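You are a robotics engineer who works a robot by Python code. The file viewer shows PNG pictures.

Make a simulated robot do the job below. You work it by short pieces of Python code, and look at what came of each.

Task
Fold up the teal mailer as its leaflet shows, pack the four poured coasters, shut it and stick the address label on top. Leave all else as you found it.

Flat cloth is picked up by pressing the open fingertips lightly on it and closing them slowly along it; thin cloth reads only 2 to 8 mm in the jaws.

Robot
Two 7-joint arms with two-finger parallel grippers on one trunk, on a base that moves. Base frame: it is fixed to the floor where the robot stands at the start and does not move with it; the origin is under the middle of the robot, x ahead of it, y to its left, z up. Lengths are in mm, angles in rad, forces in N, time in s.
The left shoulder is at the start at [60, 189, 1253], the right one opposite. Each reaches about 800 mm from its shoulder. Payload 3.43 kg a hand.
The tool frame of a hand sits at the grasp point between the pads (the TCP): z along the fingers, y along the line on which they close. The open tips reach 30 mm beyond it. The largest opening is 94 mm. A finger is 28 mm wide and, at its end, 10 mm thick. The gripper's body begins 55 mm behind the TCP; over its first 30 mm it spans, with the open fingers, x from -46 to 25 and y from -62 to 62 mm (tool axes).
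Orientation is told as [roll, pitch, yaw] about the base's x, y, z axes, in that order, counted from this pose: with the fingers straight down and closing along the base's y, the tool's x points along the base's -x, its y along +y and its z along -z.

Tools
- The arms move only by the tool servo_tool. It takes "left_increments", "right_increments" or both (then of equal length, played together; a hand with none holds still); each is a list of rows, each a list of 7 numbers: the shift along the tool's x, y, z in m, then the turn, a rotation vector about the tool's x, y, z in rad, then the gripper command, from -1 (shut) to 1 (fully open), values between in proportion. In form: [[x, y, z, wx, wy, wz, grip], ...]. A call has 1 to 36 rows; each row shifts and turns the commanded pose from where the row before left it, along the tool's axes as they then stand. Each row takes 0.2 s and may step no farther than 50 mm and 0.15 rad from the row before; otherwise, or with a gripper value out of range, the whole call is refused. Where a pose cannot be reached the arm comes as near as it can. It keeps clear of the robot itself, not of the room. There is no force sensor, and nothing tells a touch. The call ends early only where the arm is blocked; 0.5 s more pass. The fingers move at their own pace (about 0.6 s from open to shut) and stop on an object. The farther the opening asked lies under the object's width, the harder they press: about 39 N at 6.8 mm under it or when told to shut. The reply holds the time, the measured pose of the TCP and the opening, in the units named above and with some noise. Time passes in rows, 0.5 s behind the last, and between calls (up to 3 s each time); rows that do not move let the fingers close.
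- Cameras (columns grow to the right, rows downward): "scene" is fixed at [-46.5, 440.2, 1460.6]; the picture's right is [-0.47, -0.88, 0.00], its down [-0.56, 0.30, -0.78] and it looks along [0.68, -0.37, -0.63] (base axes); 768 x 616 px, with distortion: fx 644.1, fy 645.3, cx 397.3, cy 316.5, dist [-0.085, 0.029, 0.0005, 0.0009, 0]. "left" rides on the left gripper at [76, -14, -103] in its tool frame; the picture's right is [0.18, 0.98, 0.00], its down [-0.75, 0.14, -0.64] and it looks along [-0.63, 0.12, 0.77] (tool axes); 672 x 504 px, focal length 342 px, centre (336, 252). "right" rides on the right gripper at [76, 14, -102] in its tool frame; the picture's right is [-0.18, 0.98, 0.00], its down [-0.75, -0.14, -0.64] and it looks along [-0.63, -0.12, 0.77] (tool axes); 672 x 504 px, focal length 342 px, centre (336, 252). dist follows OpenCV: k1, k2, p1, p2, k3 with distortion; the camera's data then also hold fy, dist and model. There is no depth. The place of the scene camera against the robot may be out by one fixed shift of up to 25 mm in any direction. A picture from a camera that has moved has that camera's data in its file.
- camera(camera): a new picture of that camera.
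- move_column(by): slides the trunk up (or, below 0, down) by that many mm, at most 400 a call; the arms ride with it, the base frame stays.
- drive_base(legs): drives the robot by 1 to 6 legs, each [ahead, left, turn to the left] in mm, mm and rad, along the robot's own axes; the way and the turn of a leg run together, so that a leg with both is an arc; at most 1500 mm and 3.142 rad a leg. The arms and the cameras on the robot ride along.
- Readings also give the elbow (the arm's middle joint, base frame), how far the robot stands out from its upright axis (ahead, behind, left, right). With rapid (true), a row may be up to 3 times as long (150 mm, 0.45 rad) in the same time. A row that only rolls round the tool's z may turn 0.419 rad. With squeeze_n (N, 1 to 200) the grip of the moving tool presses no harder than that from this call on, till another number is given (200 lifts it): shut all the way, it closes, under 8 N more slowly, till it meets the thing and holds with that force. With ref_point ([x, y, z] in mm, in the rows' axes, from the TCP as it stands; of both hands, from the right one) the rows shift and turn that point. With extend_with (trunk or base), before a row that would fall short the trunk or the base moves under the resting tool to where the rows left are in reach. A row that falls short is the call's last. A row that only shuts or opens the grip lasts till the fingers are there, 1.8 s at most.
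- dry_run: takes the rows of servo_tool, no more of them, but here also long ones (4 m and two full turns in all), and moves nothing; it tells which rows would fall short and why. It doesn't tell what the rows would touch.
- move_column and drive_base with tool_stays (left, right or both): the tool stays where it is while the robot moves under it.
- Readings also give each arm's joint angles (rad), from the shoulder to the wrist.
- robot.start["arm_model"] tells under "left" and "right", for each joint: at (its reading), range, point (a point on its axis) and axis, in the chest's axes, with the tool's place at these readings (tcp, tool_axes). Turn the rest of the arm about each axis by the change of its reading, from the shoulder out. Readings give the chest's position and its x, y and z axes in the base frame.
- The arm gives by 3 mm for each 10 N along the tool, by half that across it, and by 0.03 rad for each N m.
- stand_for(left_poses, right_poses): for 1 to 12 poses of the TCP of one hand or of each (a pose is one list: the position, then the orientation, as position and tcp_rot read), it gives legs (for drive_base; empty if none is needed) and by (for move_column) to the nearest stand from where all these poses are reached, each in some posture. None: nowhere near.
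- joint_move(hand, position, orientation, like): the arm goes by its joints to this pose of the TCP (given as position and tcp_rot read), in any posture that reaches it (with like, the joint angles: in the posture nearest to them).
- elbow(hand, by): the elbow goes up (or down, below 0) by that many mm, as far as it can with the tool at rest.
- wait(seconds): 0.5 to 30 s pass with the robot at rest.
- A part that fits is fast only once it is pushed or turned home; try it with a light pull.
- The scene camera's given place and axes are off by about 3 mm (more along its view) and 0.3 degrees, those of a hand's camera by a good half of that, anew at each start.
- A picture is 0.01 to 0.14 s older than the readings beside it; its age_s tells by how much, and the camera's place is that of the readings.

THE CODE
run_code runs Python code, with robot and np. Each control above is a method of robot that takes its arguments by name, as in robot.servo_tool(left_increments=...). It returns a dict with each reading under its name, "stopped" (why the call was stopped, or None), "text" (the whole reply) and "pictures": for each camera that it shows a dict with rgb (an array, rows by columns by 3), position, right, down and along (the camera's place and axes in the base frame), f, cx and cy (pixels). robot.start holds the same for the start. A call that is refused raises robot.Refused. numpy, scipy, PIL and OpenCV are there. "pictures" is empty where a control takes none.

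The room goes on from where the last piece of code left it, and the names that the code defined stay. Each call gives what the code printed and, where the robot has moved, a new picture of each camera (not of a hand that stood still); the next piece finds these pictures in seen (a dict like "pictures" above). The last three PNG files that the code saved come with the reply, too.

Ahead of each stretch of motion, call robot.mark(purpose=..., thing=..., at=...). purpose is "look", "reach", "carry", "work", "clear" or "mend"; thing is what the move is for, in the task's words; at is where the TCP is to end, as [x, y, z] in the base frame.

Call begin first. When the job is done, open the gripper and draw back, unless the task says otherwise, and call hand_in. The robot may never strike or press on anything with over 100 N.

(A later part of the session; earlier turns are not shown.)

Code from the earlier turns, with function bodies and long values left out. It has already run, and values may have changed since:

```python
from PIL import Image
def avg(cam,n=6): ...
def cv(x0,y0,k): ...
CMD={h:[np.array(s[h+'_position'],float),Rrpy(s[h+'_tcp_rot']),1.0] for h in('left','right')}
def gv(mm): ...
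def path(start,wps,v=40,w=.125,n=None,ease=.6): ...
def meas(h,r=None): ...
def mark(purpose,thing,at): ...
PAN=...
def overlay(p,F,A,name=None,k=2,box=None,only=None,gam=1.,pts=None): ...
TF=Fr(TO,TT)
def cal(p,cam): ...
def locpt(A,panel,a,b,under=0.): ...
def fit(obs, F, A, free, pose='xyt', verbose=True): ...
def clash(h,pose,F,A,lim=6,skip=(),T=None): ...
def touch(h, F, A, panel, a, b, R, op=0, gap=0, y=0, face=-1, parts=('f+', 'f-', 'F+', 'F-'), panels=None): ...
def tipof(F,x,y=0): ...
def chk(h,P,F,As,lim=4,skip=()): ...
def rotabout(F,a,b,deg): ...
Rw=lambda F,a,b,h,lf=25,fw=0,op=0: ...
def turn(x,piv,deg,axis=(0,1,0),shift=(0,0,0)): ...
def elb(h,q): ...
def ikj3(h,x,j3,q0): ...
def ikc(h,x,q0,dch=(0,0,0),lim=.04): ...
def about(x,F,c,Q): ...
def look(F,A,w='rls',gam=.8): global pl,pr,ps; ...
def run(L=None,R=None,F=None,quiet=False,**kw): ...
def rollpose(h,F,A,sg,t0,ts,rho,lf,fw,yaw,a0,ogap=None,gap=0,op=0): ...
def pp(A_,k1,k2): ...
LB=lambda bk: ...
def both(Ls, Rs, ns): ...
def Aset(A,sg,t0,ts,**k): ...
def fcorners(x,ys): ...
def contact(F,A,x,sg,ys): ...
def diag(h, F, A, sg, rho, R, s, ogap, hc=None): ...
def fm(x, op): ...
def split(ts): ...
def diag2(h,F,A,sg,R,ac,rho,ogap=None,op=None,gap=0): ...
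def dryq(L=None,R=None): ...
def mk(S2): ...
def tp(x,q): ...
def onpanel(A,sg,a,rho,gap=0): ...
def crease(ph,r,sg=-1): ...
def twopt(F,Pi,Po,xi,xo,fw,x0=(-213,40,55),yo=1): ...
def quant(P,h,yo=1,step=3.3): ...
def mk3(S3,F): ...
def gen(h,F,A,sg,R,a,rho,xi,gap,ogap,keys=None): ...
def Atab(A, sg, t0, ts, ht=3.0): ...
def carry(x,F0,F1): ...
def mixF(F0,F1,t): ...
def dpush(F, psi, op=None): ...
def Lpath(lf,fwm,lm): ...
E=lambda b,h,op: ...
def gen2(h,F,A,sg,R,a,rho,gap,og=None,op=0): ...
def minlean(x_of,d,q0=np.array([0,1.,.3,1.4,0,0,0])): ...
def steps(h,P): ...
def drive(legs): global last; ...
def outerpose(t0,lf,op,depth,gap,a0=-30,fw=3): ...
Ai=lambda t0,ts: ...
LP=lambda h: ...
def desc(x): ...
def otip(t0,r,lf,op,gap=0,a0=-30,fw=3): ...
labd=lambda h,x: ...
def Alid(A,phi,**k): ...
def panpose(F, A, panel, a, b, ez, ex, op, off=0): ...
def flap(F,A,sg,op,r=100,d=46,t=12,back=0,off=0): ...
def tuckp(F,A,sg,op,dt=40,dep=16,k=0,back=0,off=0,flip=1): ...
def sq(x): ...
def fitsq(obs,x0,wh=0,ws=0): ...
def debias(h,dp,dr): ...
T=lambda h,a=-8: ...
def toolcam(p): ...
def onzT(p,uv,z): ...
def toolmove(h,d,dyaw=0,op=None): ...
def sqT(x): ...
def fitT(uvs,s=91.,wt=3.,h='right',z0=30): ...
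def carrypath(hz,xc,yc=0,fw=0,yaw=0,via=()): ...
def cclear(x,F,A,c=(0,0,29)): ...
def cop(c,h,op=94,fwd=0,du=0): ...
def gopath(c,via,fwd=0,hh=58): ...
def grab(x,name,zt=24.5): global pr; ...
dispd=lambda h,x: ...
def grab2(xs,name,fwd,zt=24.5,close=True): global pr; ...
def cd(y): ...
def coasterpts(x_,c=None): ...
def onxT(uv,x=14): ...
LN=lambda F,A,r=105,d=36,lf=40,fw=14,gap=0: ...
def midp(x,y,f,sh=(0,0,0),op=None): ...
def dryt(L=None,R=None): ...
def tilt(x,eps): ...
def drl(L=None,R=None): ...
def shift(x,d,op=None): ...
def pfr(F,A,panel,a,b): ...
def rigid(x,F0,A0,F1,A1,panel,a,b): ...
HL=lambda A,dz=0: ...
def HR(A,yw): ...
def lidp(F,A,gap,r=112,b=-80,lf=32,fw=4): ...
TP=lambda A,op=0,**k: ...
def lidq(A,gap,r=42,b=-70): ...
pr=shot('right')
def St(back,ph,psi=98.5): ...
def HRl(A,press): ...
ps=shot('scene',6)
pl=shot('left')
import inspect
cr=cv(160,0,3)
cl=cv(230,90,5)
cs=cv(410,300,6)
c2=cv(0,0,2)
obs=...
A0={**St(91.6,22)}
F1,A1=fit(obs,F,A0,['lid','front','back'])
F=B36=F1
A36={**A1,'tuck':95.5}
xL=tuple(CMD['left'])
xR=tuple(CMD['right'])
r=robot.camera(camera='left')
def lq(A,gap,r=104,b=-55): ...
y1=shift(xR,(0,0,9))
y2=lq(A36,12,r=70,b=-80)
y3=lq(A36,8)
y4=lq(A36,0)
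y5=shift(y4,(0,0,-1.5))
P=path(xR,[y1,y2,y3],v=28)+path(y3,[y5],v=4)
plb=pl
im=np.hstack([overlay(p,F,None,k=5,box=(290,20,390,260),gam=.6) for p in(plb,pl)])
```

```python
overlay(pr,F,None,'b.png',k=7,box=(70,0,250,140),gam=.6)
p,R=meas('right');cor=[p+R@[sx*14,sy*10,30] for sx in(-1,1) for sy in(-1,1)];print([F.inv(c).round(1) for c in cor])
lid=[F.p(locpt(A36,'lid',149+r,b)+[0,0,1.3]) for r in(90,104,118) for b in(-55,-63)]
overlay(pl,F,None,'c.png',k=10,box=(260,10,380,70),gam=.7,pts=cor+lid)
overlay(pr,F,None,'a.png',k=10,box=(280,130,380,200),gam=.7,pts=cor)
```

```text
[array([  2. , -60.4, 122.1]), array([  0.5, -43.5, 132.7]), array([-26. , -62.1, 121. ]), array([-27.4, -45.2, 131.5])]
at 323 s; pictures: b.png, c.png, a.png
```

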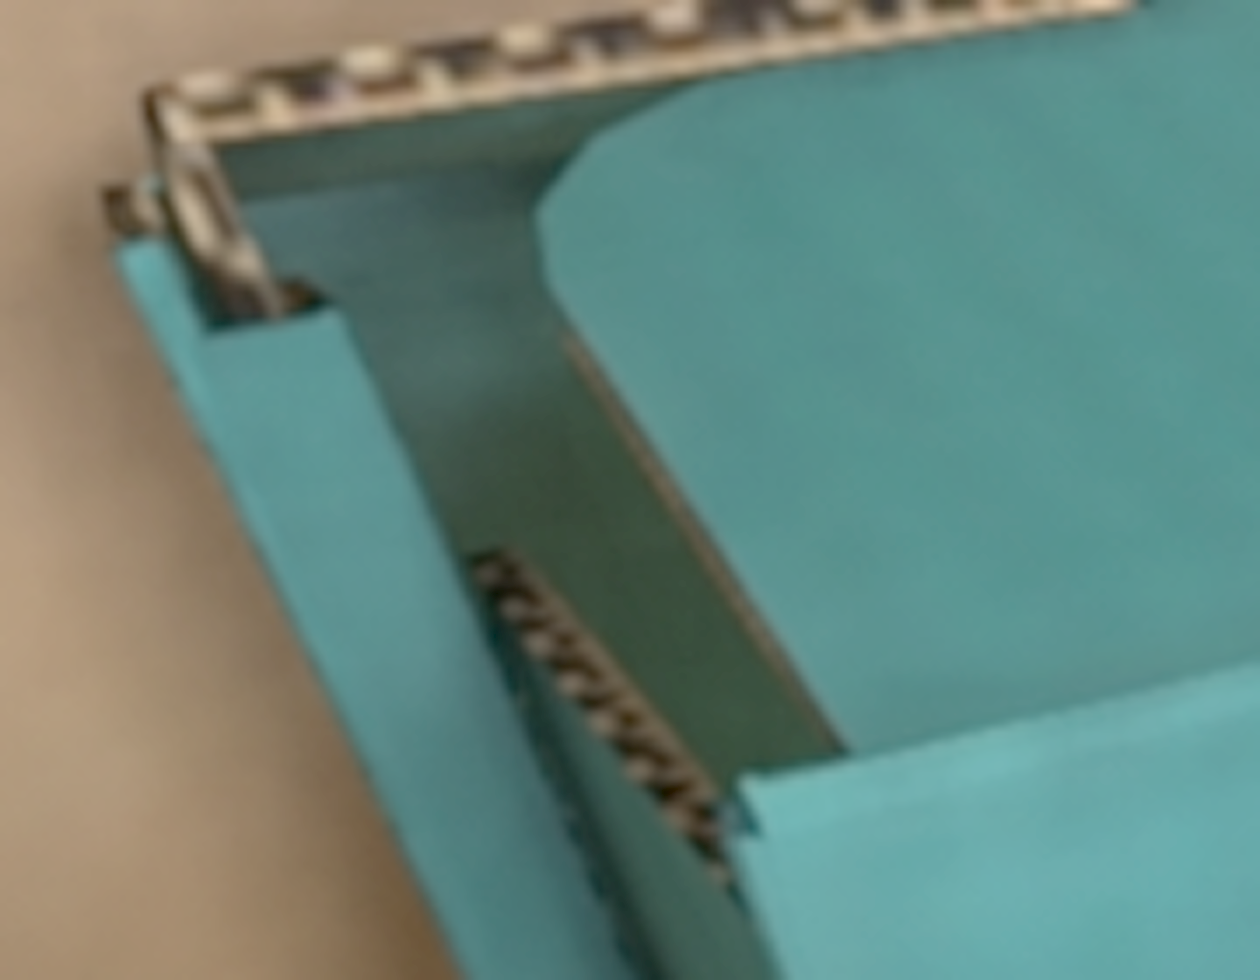

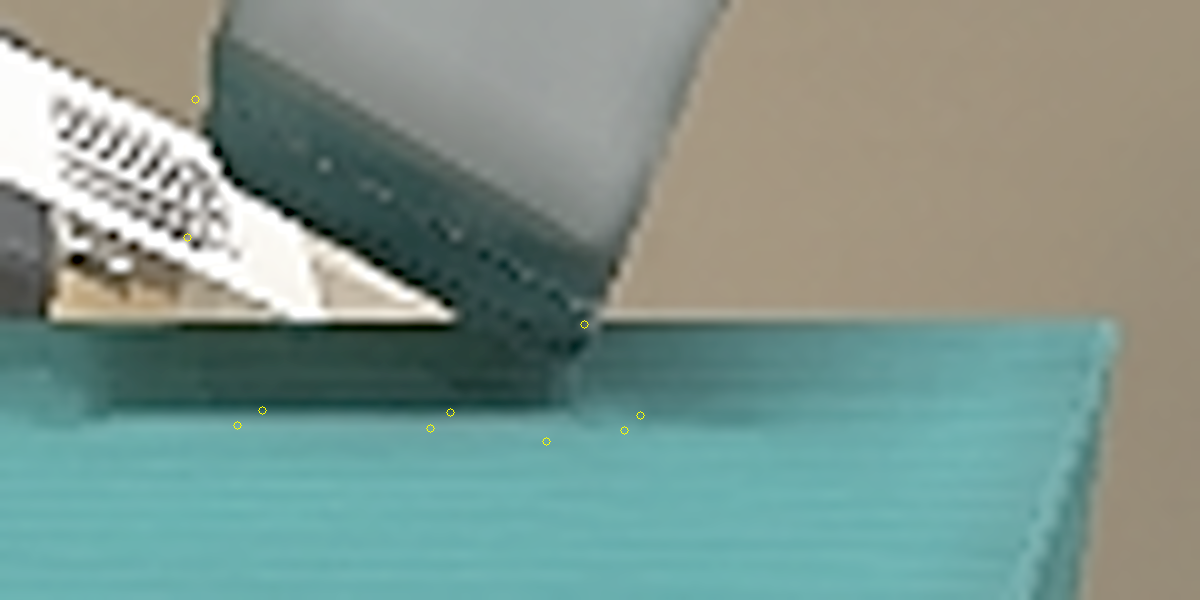

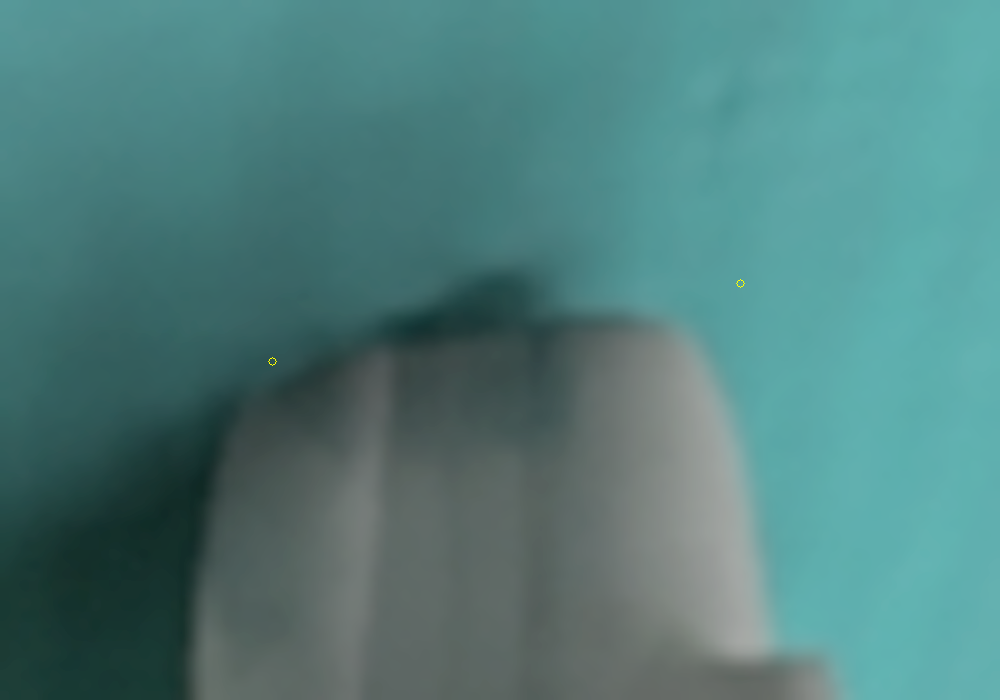

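```python
xL=tuple(CMD['left']);xR=tuple(CMD['right'])
yv=xL[1][:,1];xv=xL[1][:,0]
dn=-xv*2.5
def Lx(sh,op,out=0): return (xL[0]+dn+yv*sh-xL[1][:,2]*out,xL[1],gv(op))
L=[xL,Lx(0,8),Lx(.5,8),Lx(2.3,8),Lx(4.1,11.4),Lx(5.8,14.8),Lx(5.8,18.2)]
R=[shift(xR,(0,0,-2.5)),shift(xR,(-.3,0,-5))]+[shift(xR,(-.3,0,-5))]*5
print(clash('left',L[-1],F,A36,lim=5),drl(L,R))
plb=pl
mark('mend','teal mailer tuck',L[-1][0])
run(L=L,R=R,F=F)
look(F,A36,'r')
im=np.hstack([overlay(p,F,None,k=5,box=(290,20,400,260),gam=.6) for p in(plb,pl)]);Image.fromarray(im).save('a.png')
```

```text
[('f-', 'tuck', 2), ('f-', 'outL', 5), ('F-', 'outL', 3), ('f-', 'rollL', 5), ('F-', 'rollL', 3), ('f-', 'dustL', 1)] every row is in reach
left at [-77.8 113.   97.2] err [ 1.2 -2.8  0.1] rot err mrad [ 6.  -2.2 -2.1] open 18.1 q [0.65, 1.46, 0.33, 0.91, -2.18, -1.84, -2.55]
right at [-14.3 -70.3 148.2] err [0.5 0.6 1.5] rot err mrad [-0.5  6.6  1.3] open 0.0 q [-0.37, 0.44, 0.84, 1.26, 1.04, 0.56, -0.47]
at 325 s; pictures: scene, right, left, b.png, a.png
```

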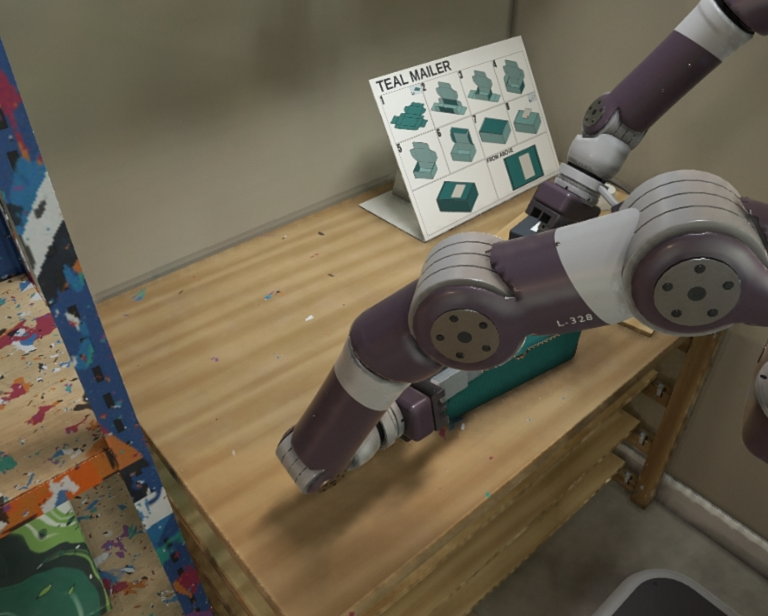

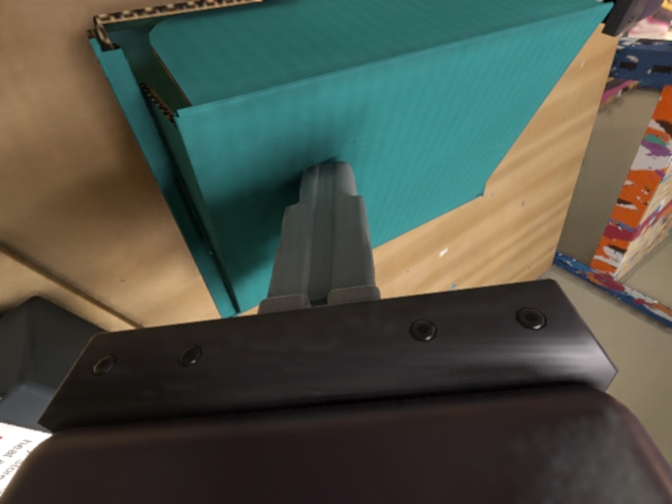

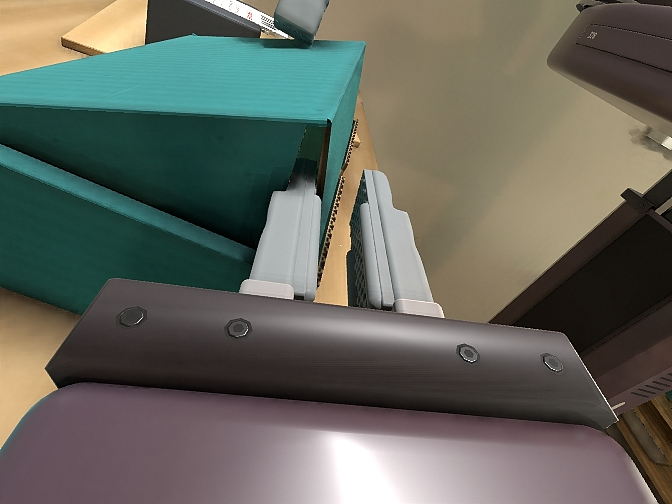

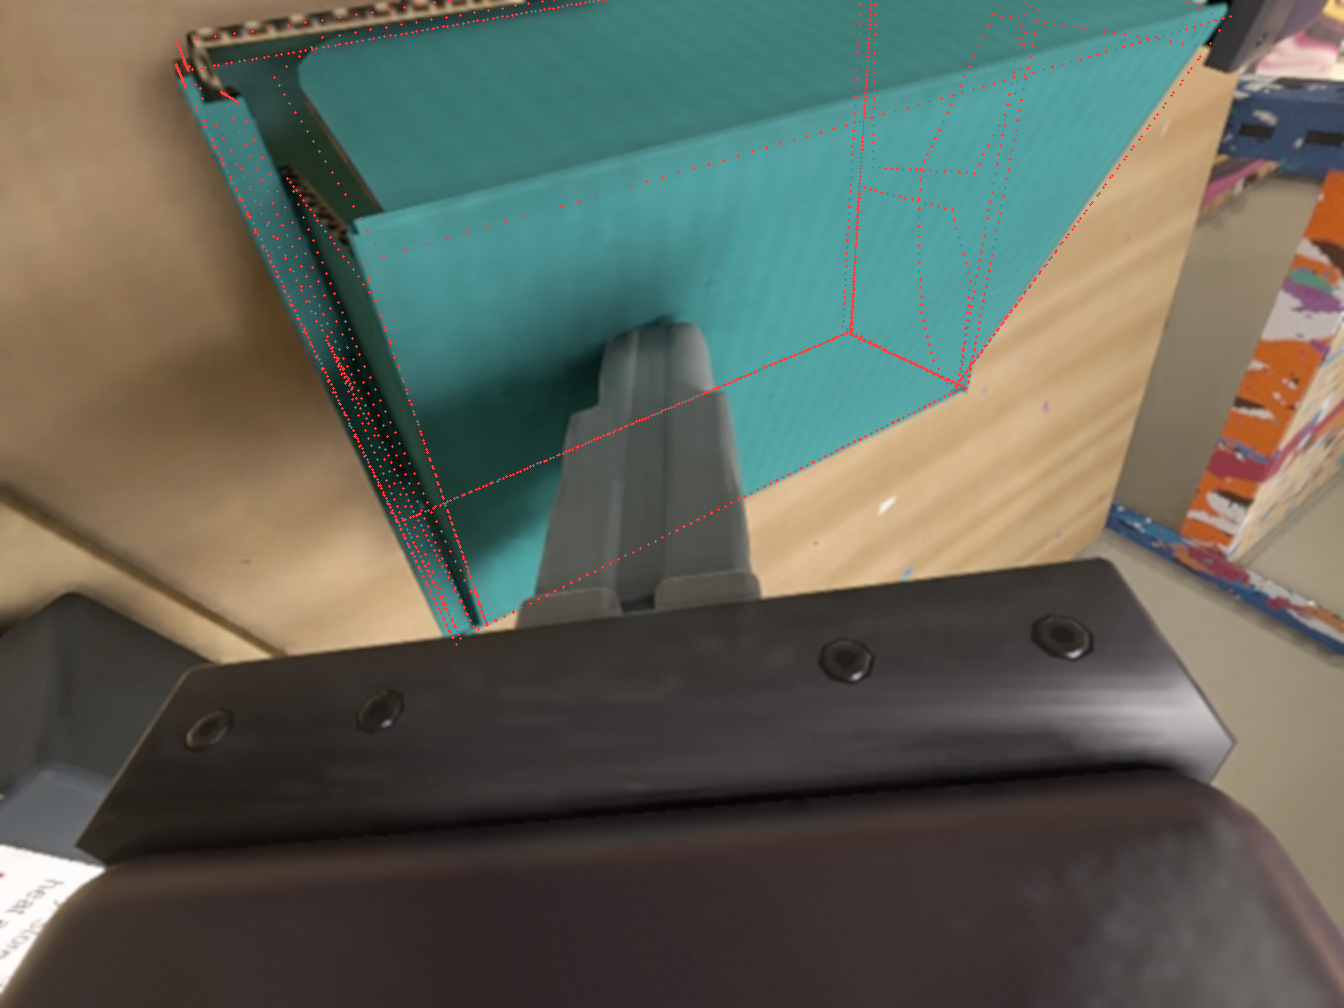

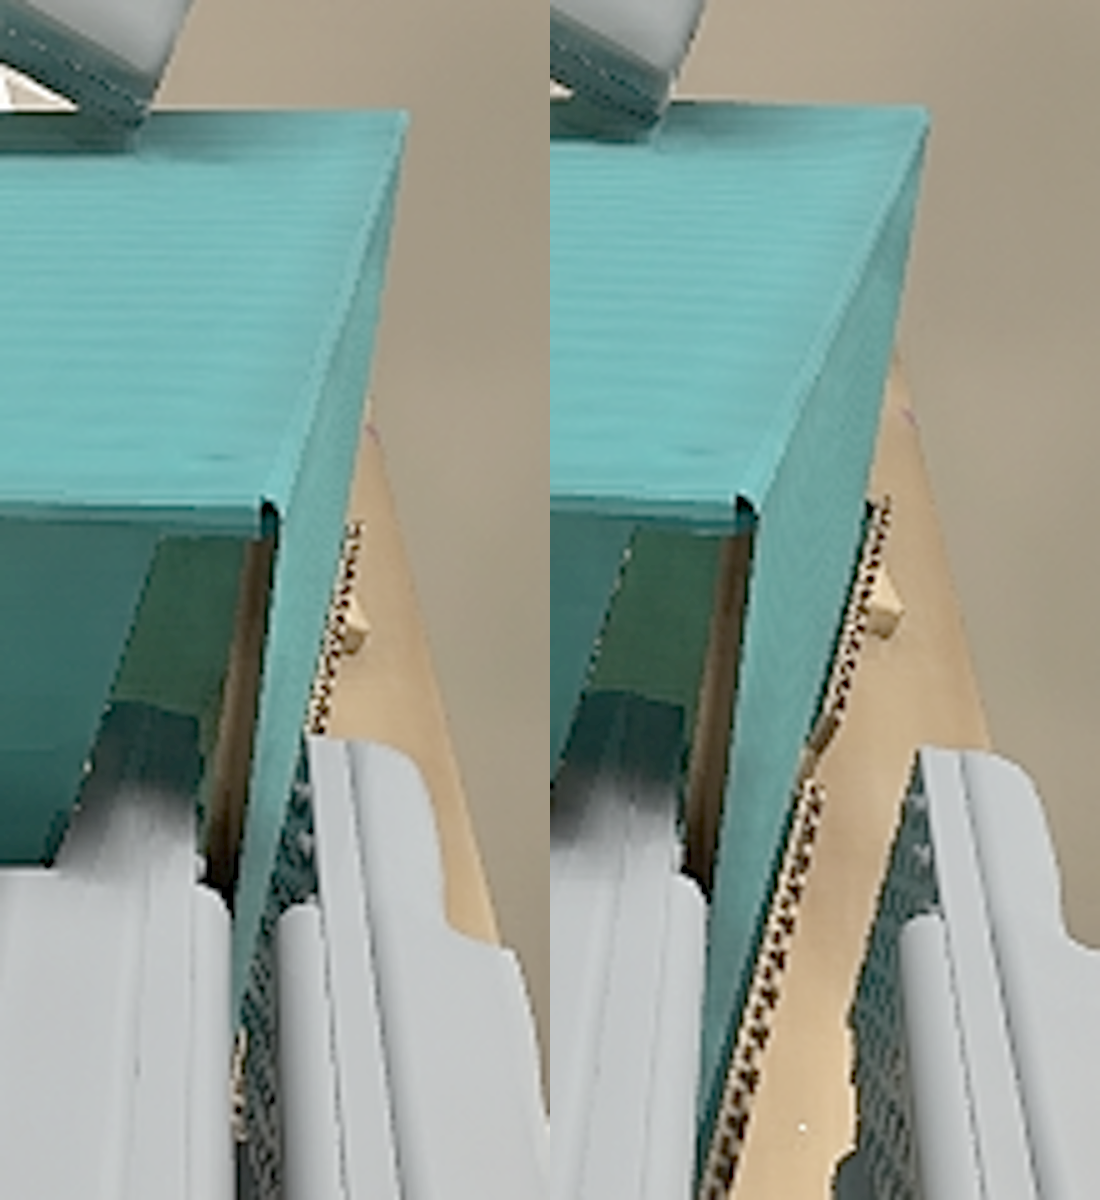

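```python
xL=tuple(CMD['left'])
x1=(xL[0]-xL[1][:,2]*10-xL[1][:,1]*.2,xL[1],xL[2])
plb=pl;prb=pr
mark('clear','teal mailer tuck',x1[0])
run(L=path(xL,[x1],n=3),F=F)
look(F,A36,'')
im=np.hstack([overlay(p,F,None,k=5,box=(280,20,390,260),gam=.6) for p in(plb,pl)]);Image.fromarray(im).save('a.png')
im=np.vstack([overlay(p,F,None,k=2,box=(0,0,672,330),gam=.8) for p in(prb,pr)]);Image.fromarray(im).save('b.png')
```

```text
left at [-78.8 124.5  96.3] err [ 1.3 -1.2 -0.7] rot err mrad [ 6.  -2.2 -5.1] open 18.0 q [0.66, 1.48, 0.31, 0.88, -2.2, -1.87, -2.53]
right at [-14.5 -70.1 147.4] err [0.2 0.9 0.7] rot err mrad [-1.3  3.6 -1.8] open 0.0 q [-0.37, 0.45, 0.84, 1.26, 1.05, 0.56, -0.47]
at 326 s; pictures: scene, left, a.png, b.png
```

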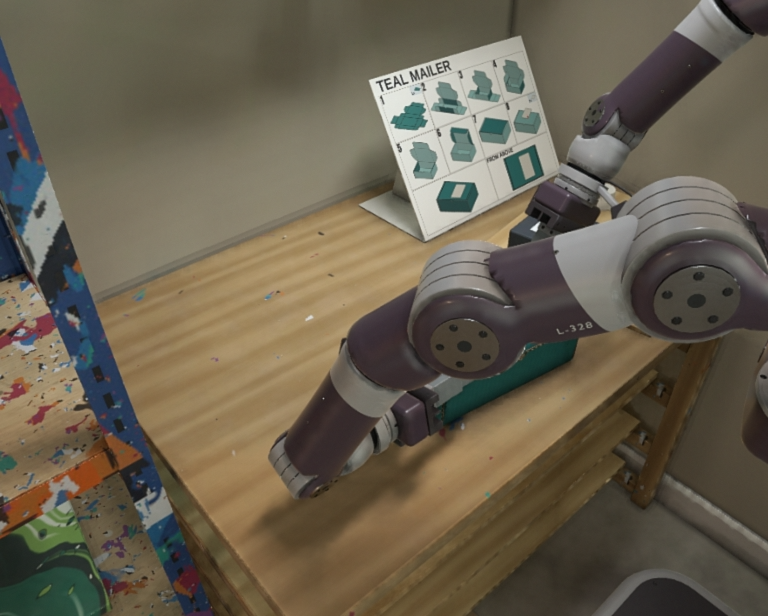

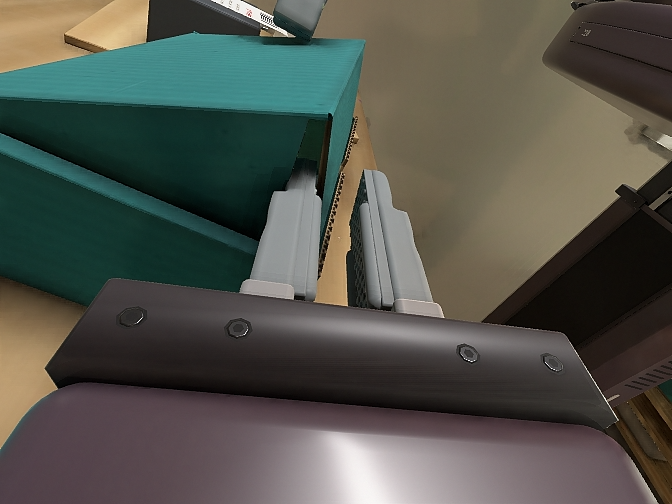

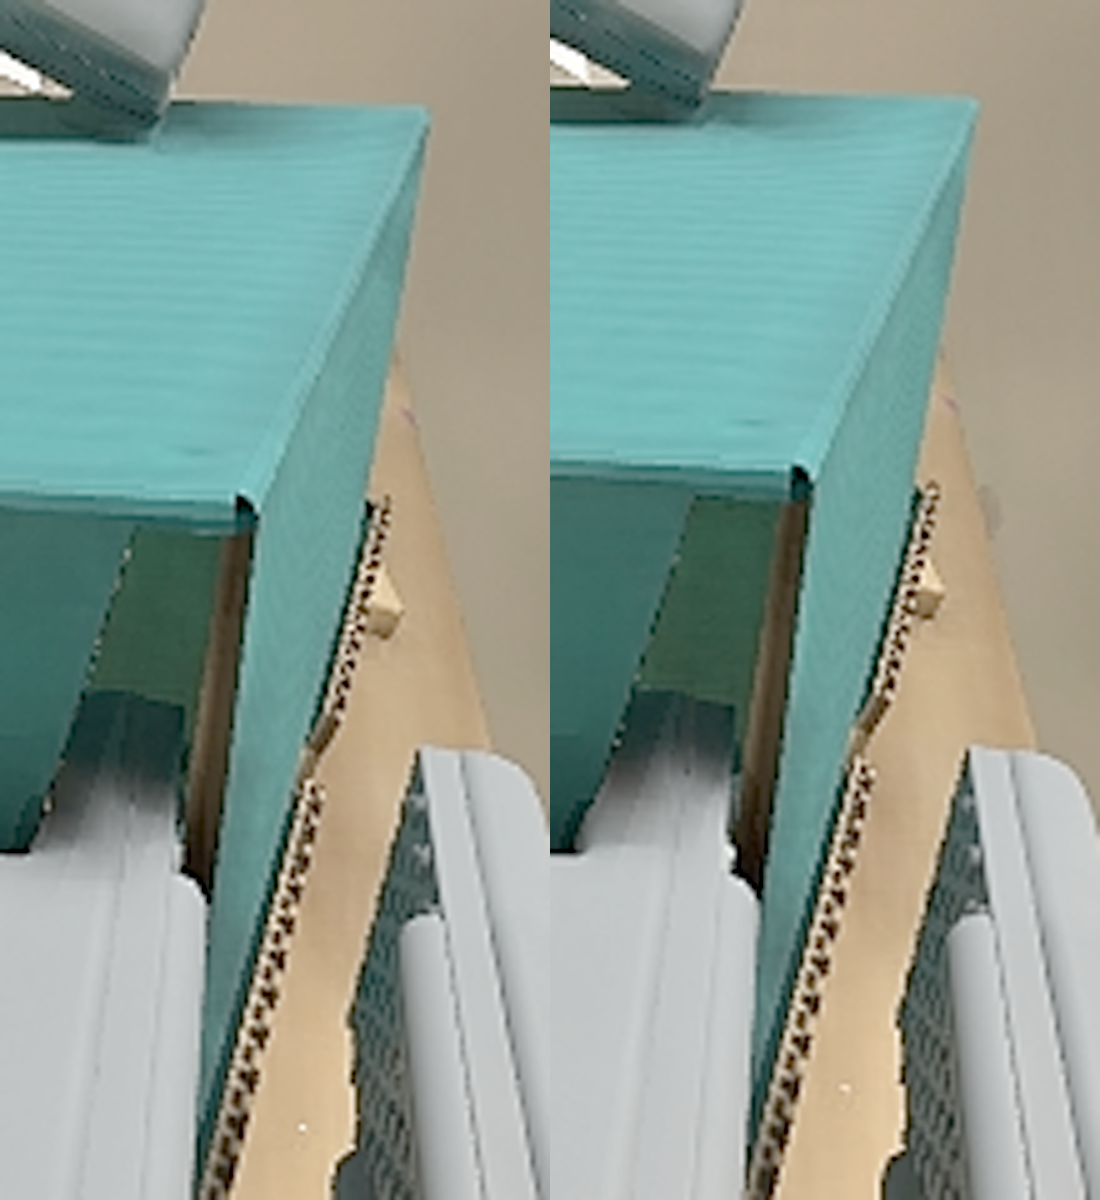

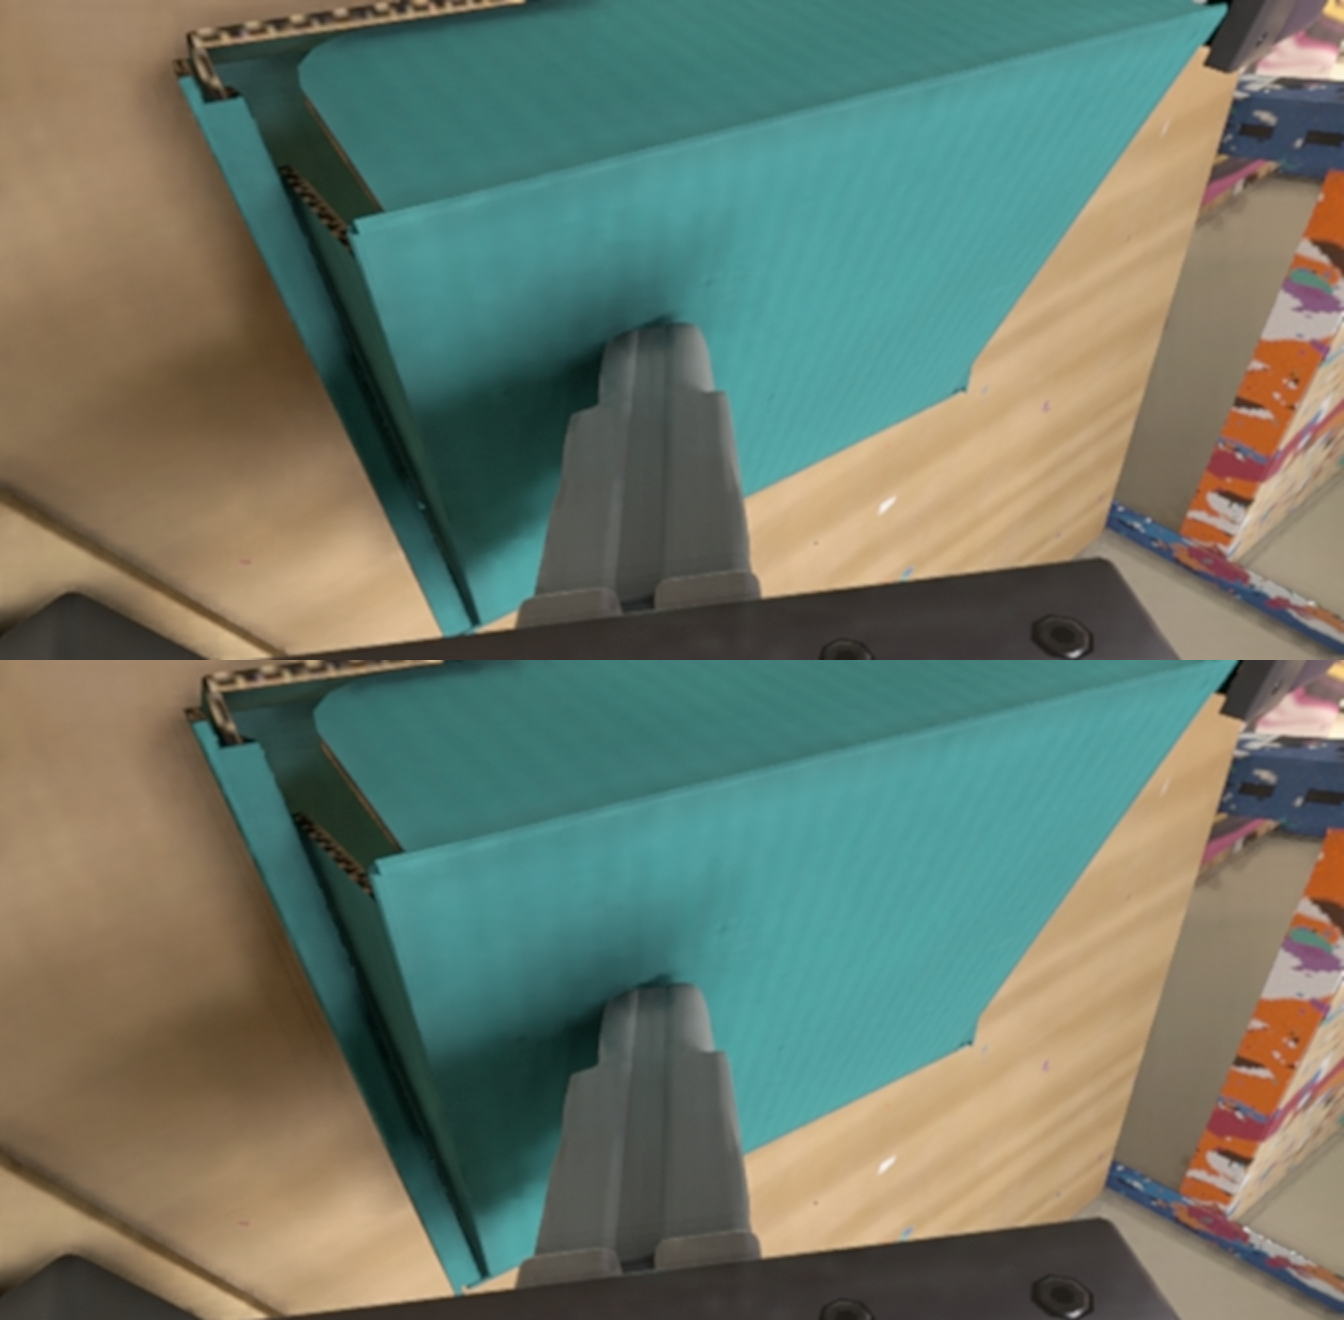

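```python
xL=tuple(CMD['left'])
x1=(xL[0]-xL[1][:,2]*4-xL[1][:,0]*2-xL[1][:,1]*.3,xL[1],xL[2]);x2=(xL[0]-xL[1][:,2]*18-xL[1][:,0]*2.3-xL[1][:,1]*.6,xL[1],xL[2])
plb=pl;prb=pr
mark('clear','teal mailer tuck',x2[0])
run(L=path(xL,[x1,x2],n=5),F=F)
look(F,A36,'')
im=np.hstack([overlay(p,F,None,k=5,box=(280,20,390,260),gam=.6) for p in(plb,pl)]);Image.fromarray(im).save('a.png')
im=np.vstack([overlay(p,F,None,k=2,box=(0,0,672,330),gam=.8) for p in(prb,pr)]);Image.fromarray(im).save('b.png')
```

```text
left at [-81.4 141.7  96. ] err [ 0.8 -1.9  1.3] rot err mrad [ 4.8 -4.3 -4.9] open 17.6 q [0.69, 1.53, 0.27, 0.82, -2.21, -1.91, -2.5]
right at [-14.7 -70.4 147. ] err [0.1 0.6 0.3] rot err mrad [-1.3  3.6 -0.8] open 0.0 q [-0.37, 0.45, 0.84, 1.26, 1.05, 0.56, -0.47]
at 327 s; pictures: scene, left, a.png, b.png
```

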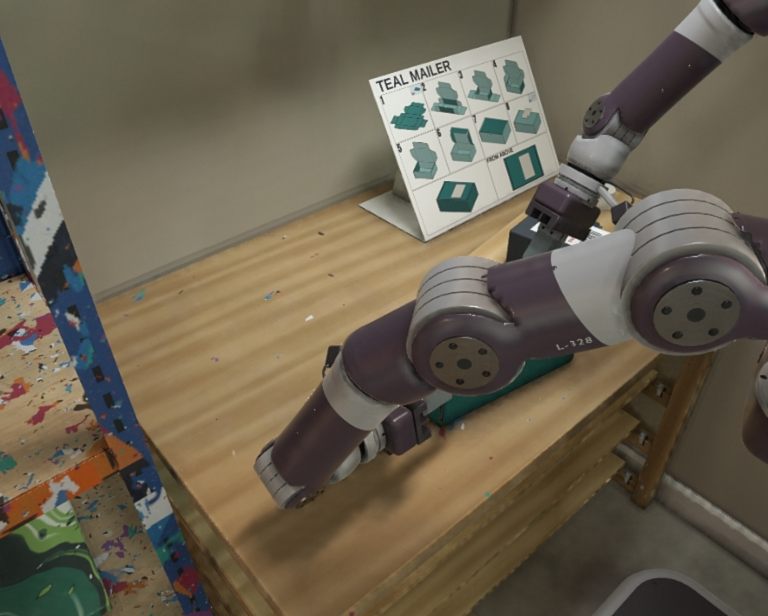

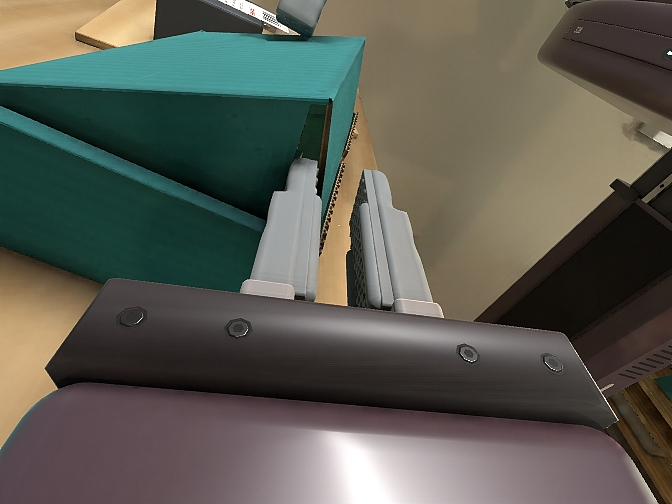

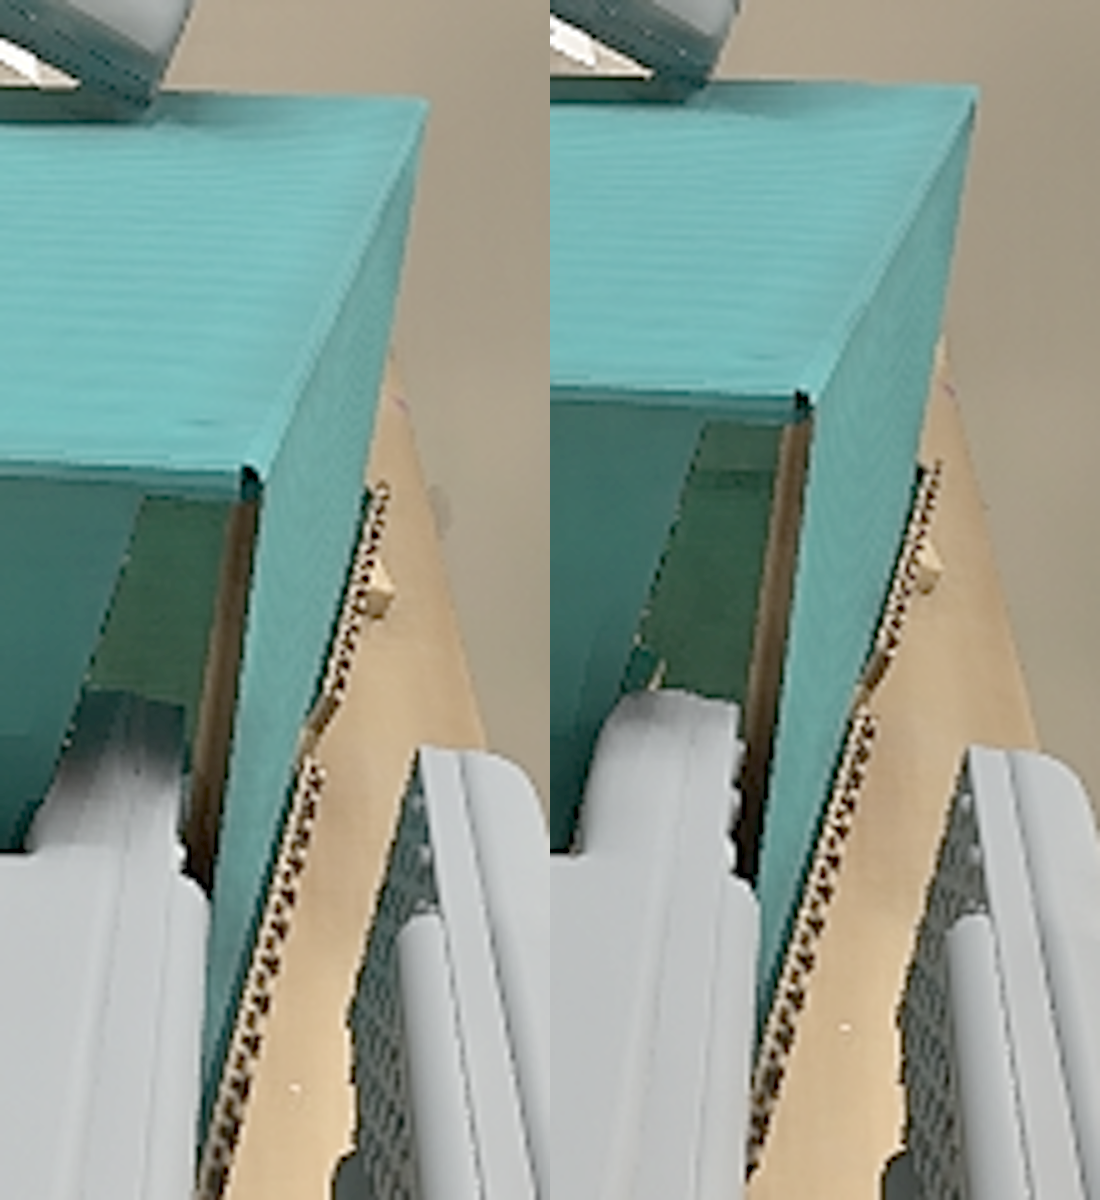

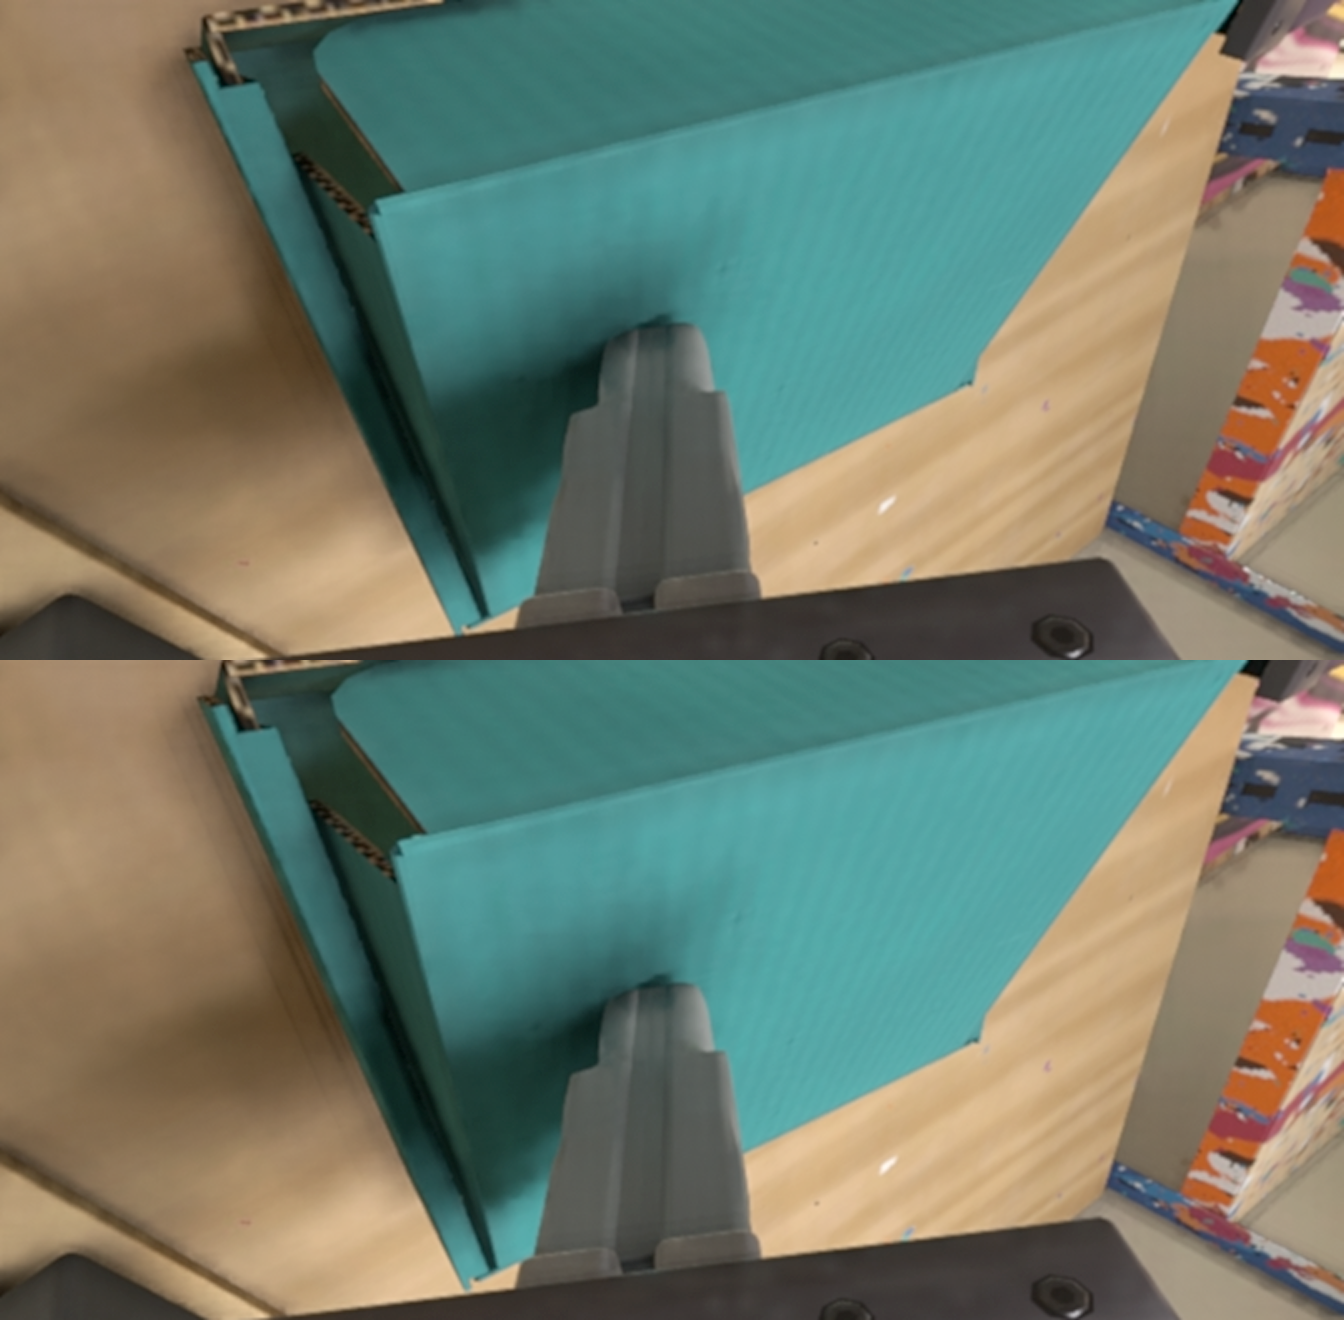

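```python
cr=cv(0,0,2);cl=cv(280,20,5)
obs=[(pr,'outR',77.5,-191,cr(468,1288-660)),(pr,'outL',77.5,191,cr(979,1042-660)),(pr,'outR',-77.5,-191,cr(208,700-660)),(pr,'lid',297,-107,cr(398,850-660)),
(pl,'lid',297,107,cl(800-550,400)),(pl,'lid',297,-107,cl(974-550,90)),(pl,'lid',149,-107,(199,32))]
F1,A1=fit(obs,F,A36,['lid'])
print(TF.inv(F1.p(0,0,0)),np.degrees(F1.th-TF.th),A1['back'],180-A1['lid']-A1['back'])
overlay(pr,F1,A1,'b.png',k=2,gam=.8);overlay(pl,F1,A1,'c.png',k=2,gam=.7)
print(tipof(F1,tuple(CMD['left'])),tipof(F1,tuple(CMD['right'])),clash('right',tuple(CMD['right']),F1,A1))
```

```text
shift [-4.8  7.8  0. ] rot [-0.  -0.  -1.2] {'lid': np.float64(66.6)} res [-1.2  0.2  0.1  1.   3.6 -1.6 -0.6  2.3  1.   0.3 -0.4  1.  -0.2  2.3]
[ 175.2 -423.5    0. ] -8.88939603757891 89.9843215842087 23.435964938354573
[-76. 104.  95.] [ -9. -63. 121.] [('f+', 'lid', 3), ('f-', 'lid', 3)]
at 327 s; pictures: b.png, c.png
```

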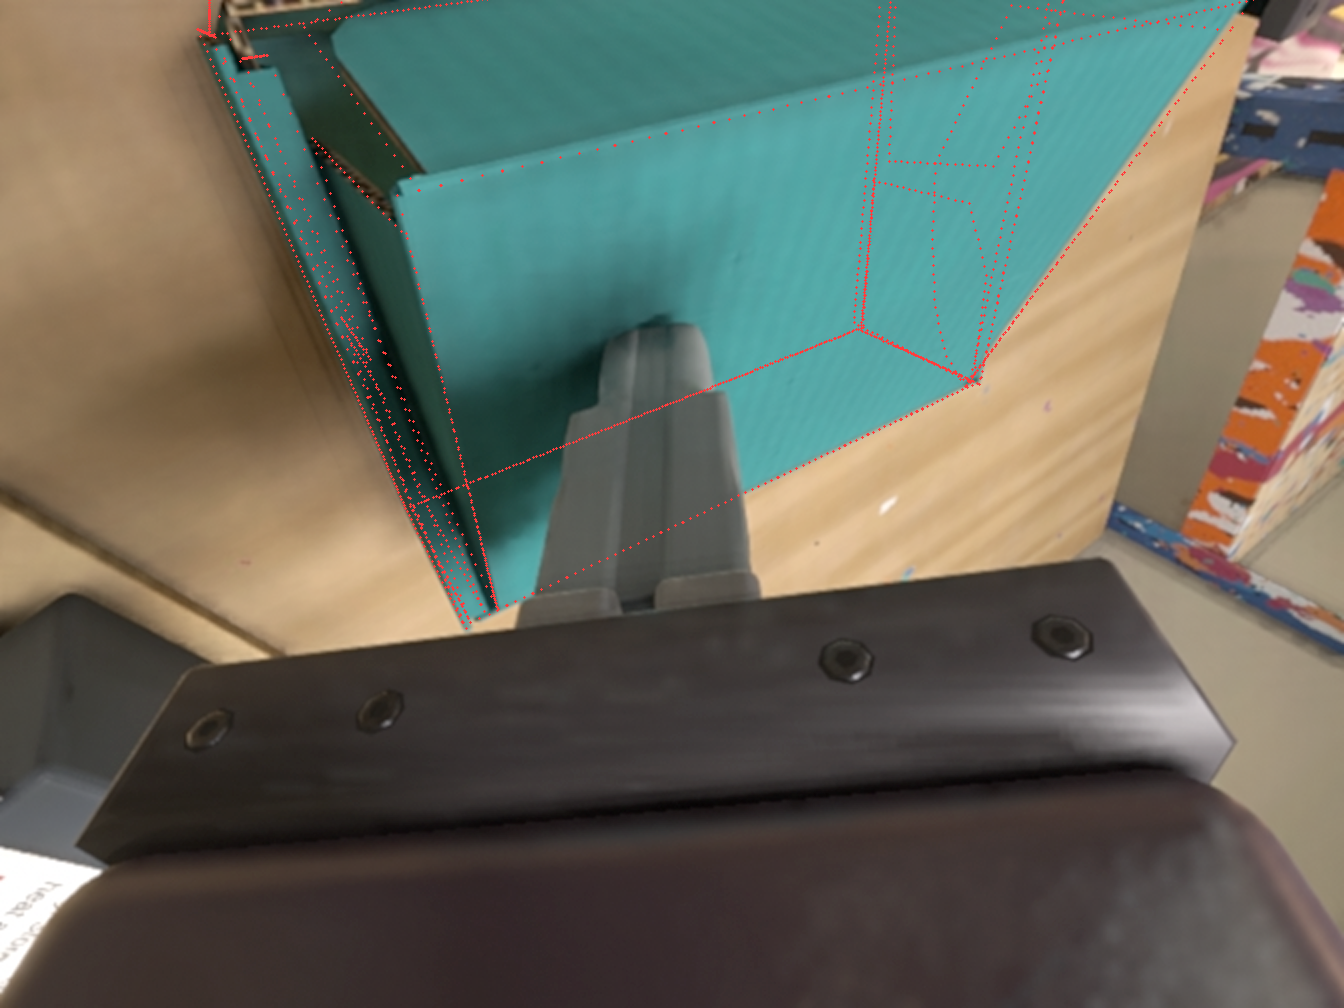

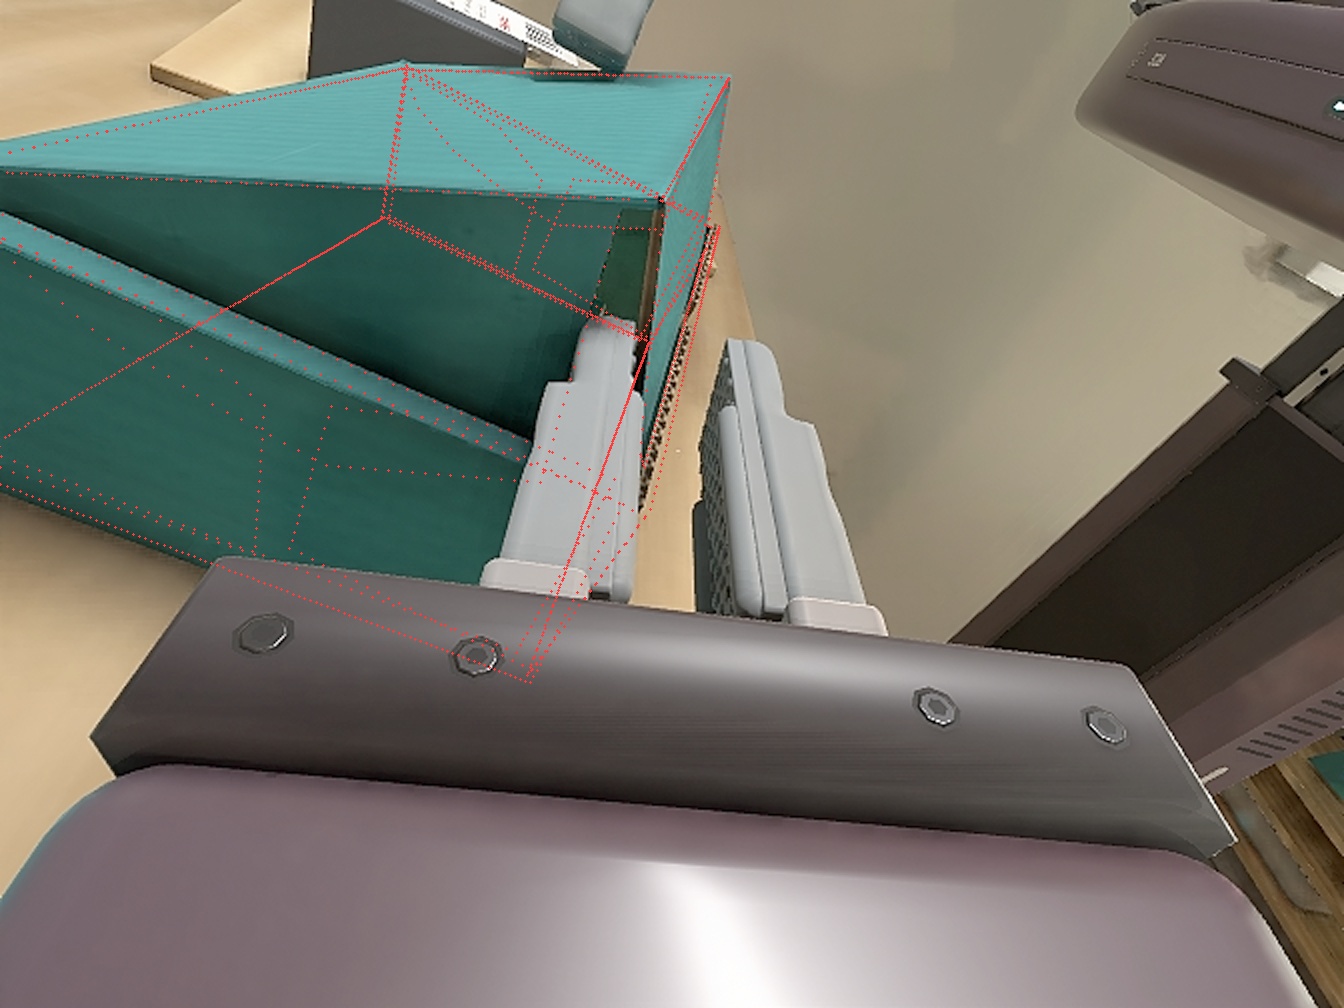

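```python
F=B37=F1;A37=A1;ph0=180-A1['lid']-A1['back']
xL=tuple(CMD['left']);xR=tuple(CMD['right']);RR=xR
def HR(ph,press=0): return (RR[0]+F.p(locpt(Alid(A37,ph),'lid',149+108,-68))-F.p(locpt(A37,'lid',149+108,-68))-[0,0,press],RR[1],-1.)
x2=(xL[0]-xL[1][:,2]*30,xL[1],xL[2])
L=path(xL,[x2],n=4)
R=[xR]*3+[HR(p) for p in(22,19,15.5,12,8.5,5.5,3.5,2.5)]
chk('right',R[3:],F,[Alid(A37,p) for p in(22,19,15.5,12,8.5,5.5,3.5,2.5)],lim=4)
print(drl(L,R))
mark('work','teal mailer lid',R[-1][0])
run(L=L+[L[-1]]*(len(R)-len(L)),R=R,F=F)
look(F,Alid(A37,2.5),'rl')
```

```text
[-10. -63. 119.] op 0 [('f+', 'lid', 3), ('f-', 'lid', 3)] (112, 101, 508)
[-12. -63. 113.] op 0 [('f+', 'lid', 4), ('f-', 'lid', 3)] (107, 98, 508)
[-14. -63. 107.] op 0 [('f+', 'lid', 4), ('f-', 'lid', 3)] (101, 93, 508)
[-15. -63. 101.] op 0 [('f+', 'lid', 4), ('f-', 'lid', 3)] (94, 89, 508)
[-16. -63.  94.] op 0 [('f+', 'lid', 4), ('f-', 'lid', 3)] (88, 85, 508)
[-17. -63.  89.] op 0 [('f+', 'lid', 4), ('f-', 'lid', 3)] (82, 82, 508)
[-17. -63.  85.] op 0 [('f+', 'lid', 4), ('f-', 'lid', 3)] (79, 80, 508)
[-17. -63.  83.] op 0 [('f+', 'lid', 4), ('f-', 'lid', 3)] (77, 79, 508)
every row is in reach
left at [-83.1 161.6  97.9] err [ 1.4 -2.1  3.2] rot err mrad [ 4.6 -3.3 -3.9] open 18.1 q [0.74, 1.63, 0.18, 0.7, -2.22, -1.99, -2.43]
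right at [-16.2 -78.  109.7] err [0.9 1.  1.3] rot err mrad [-4.5  5.3  3.1] open 0.0 q [-0.38, 0.5, 0.93, 1.19, 1.15, 0.52, -0.58]
at 330 s; pictures: scene, right, left, b.png, c.png
```

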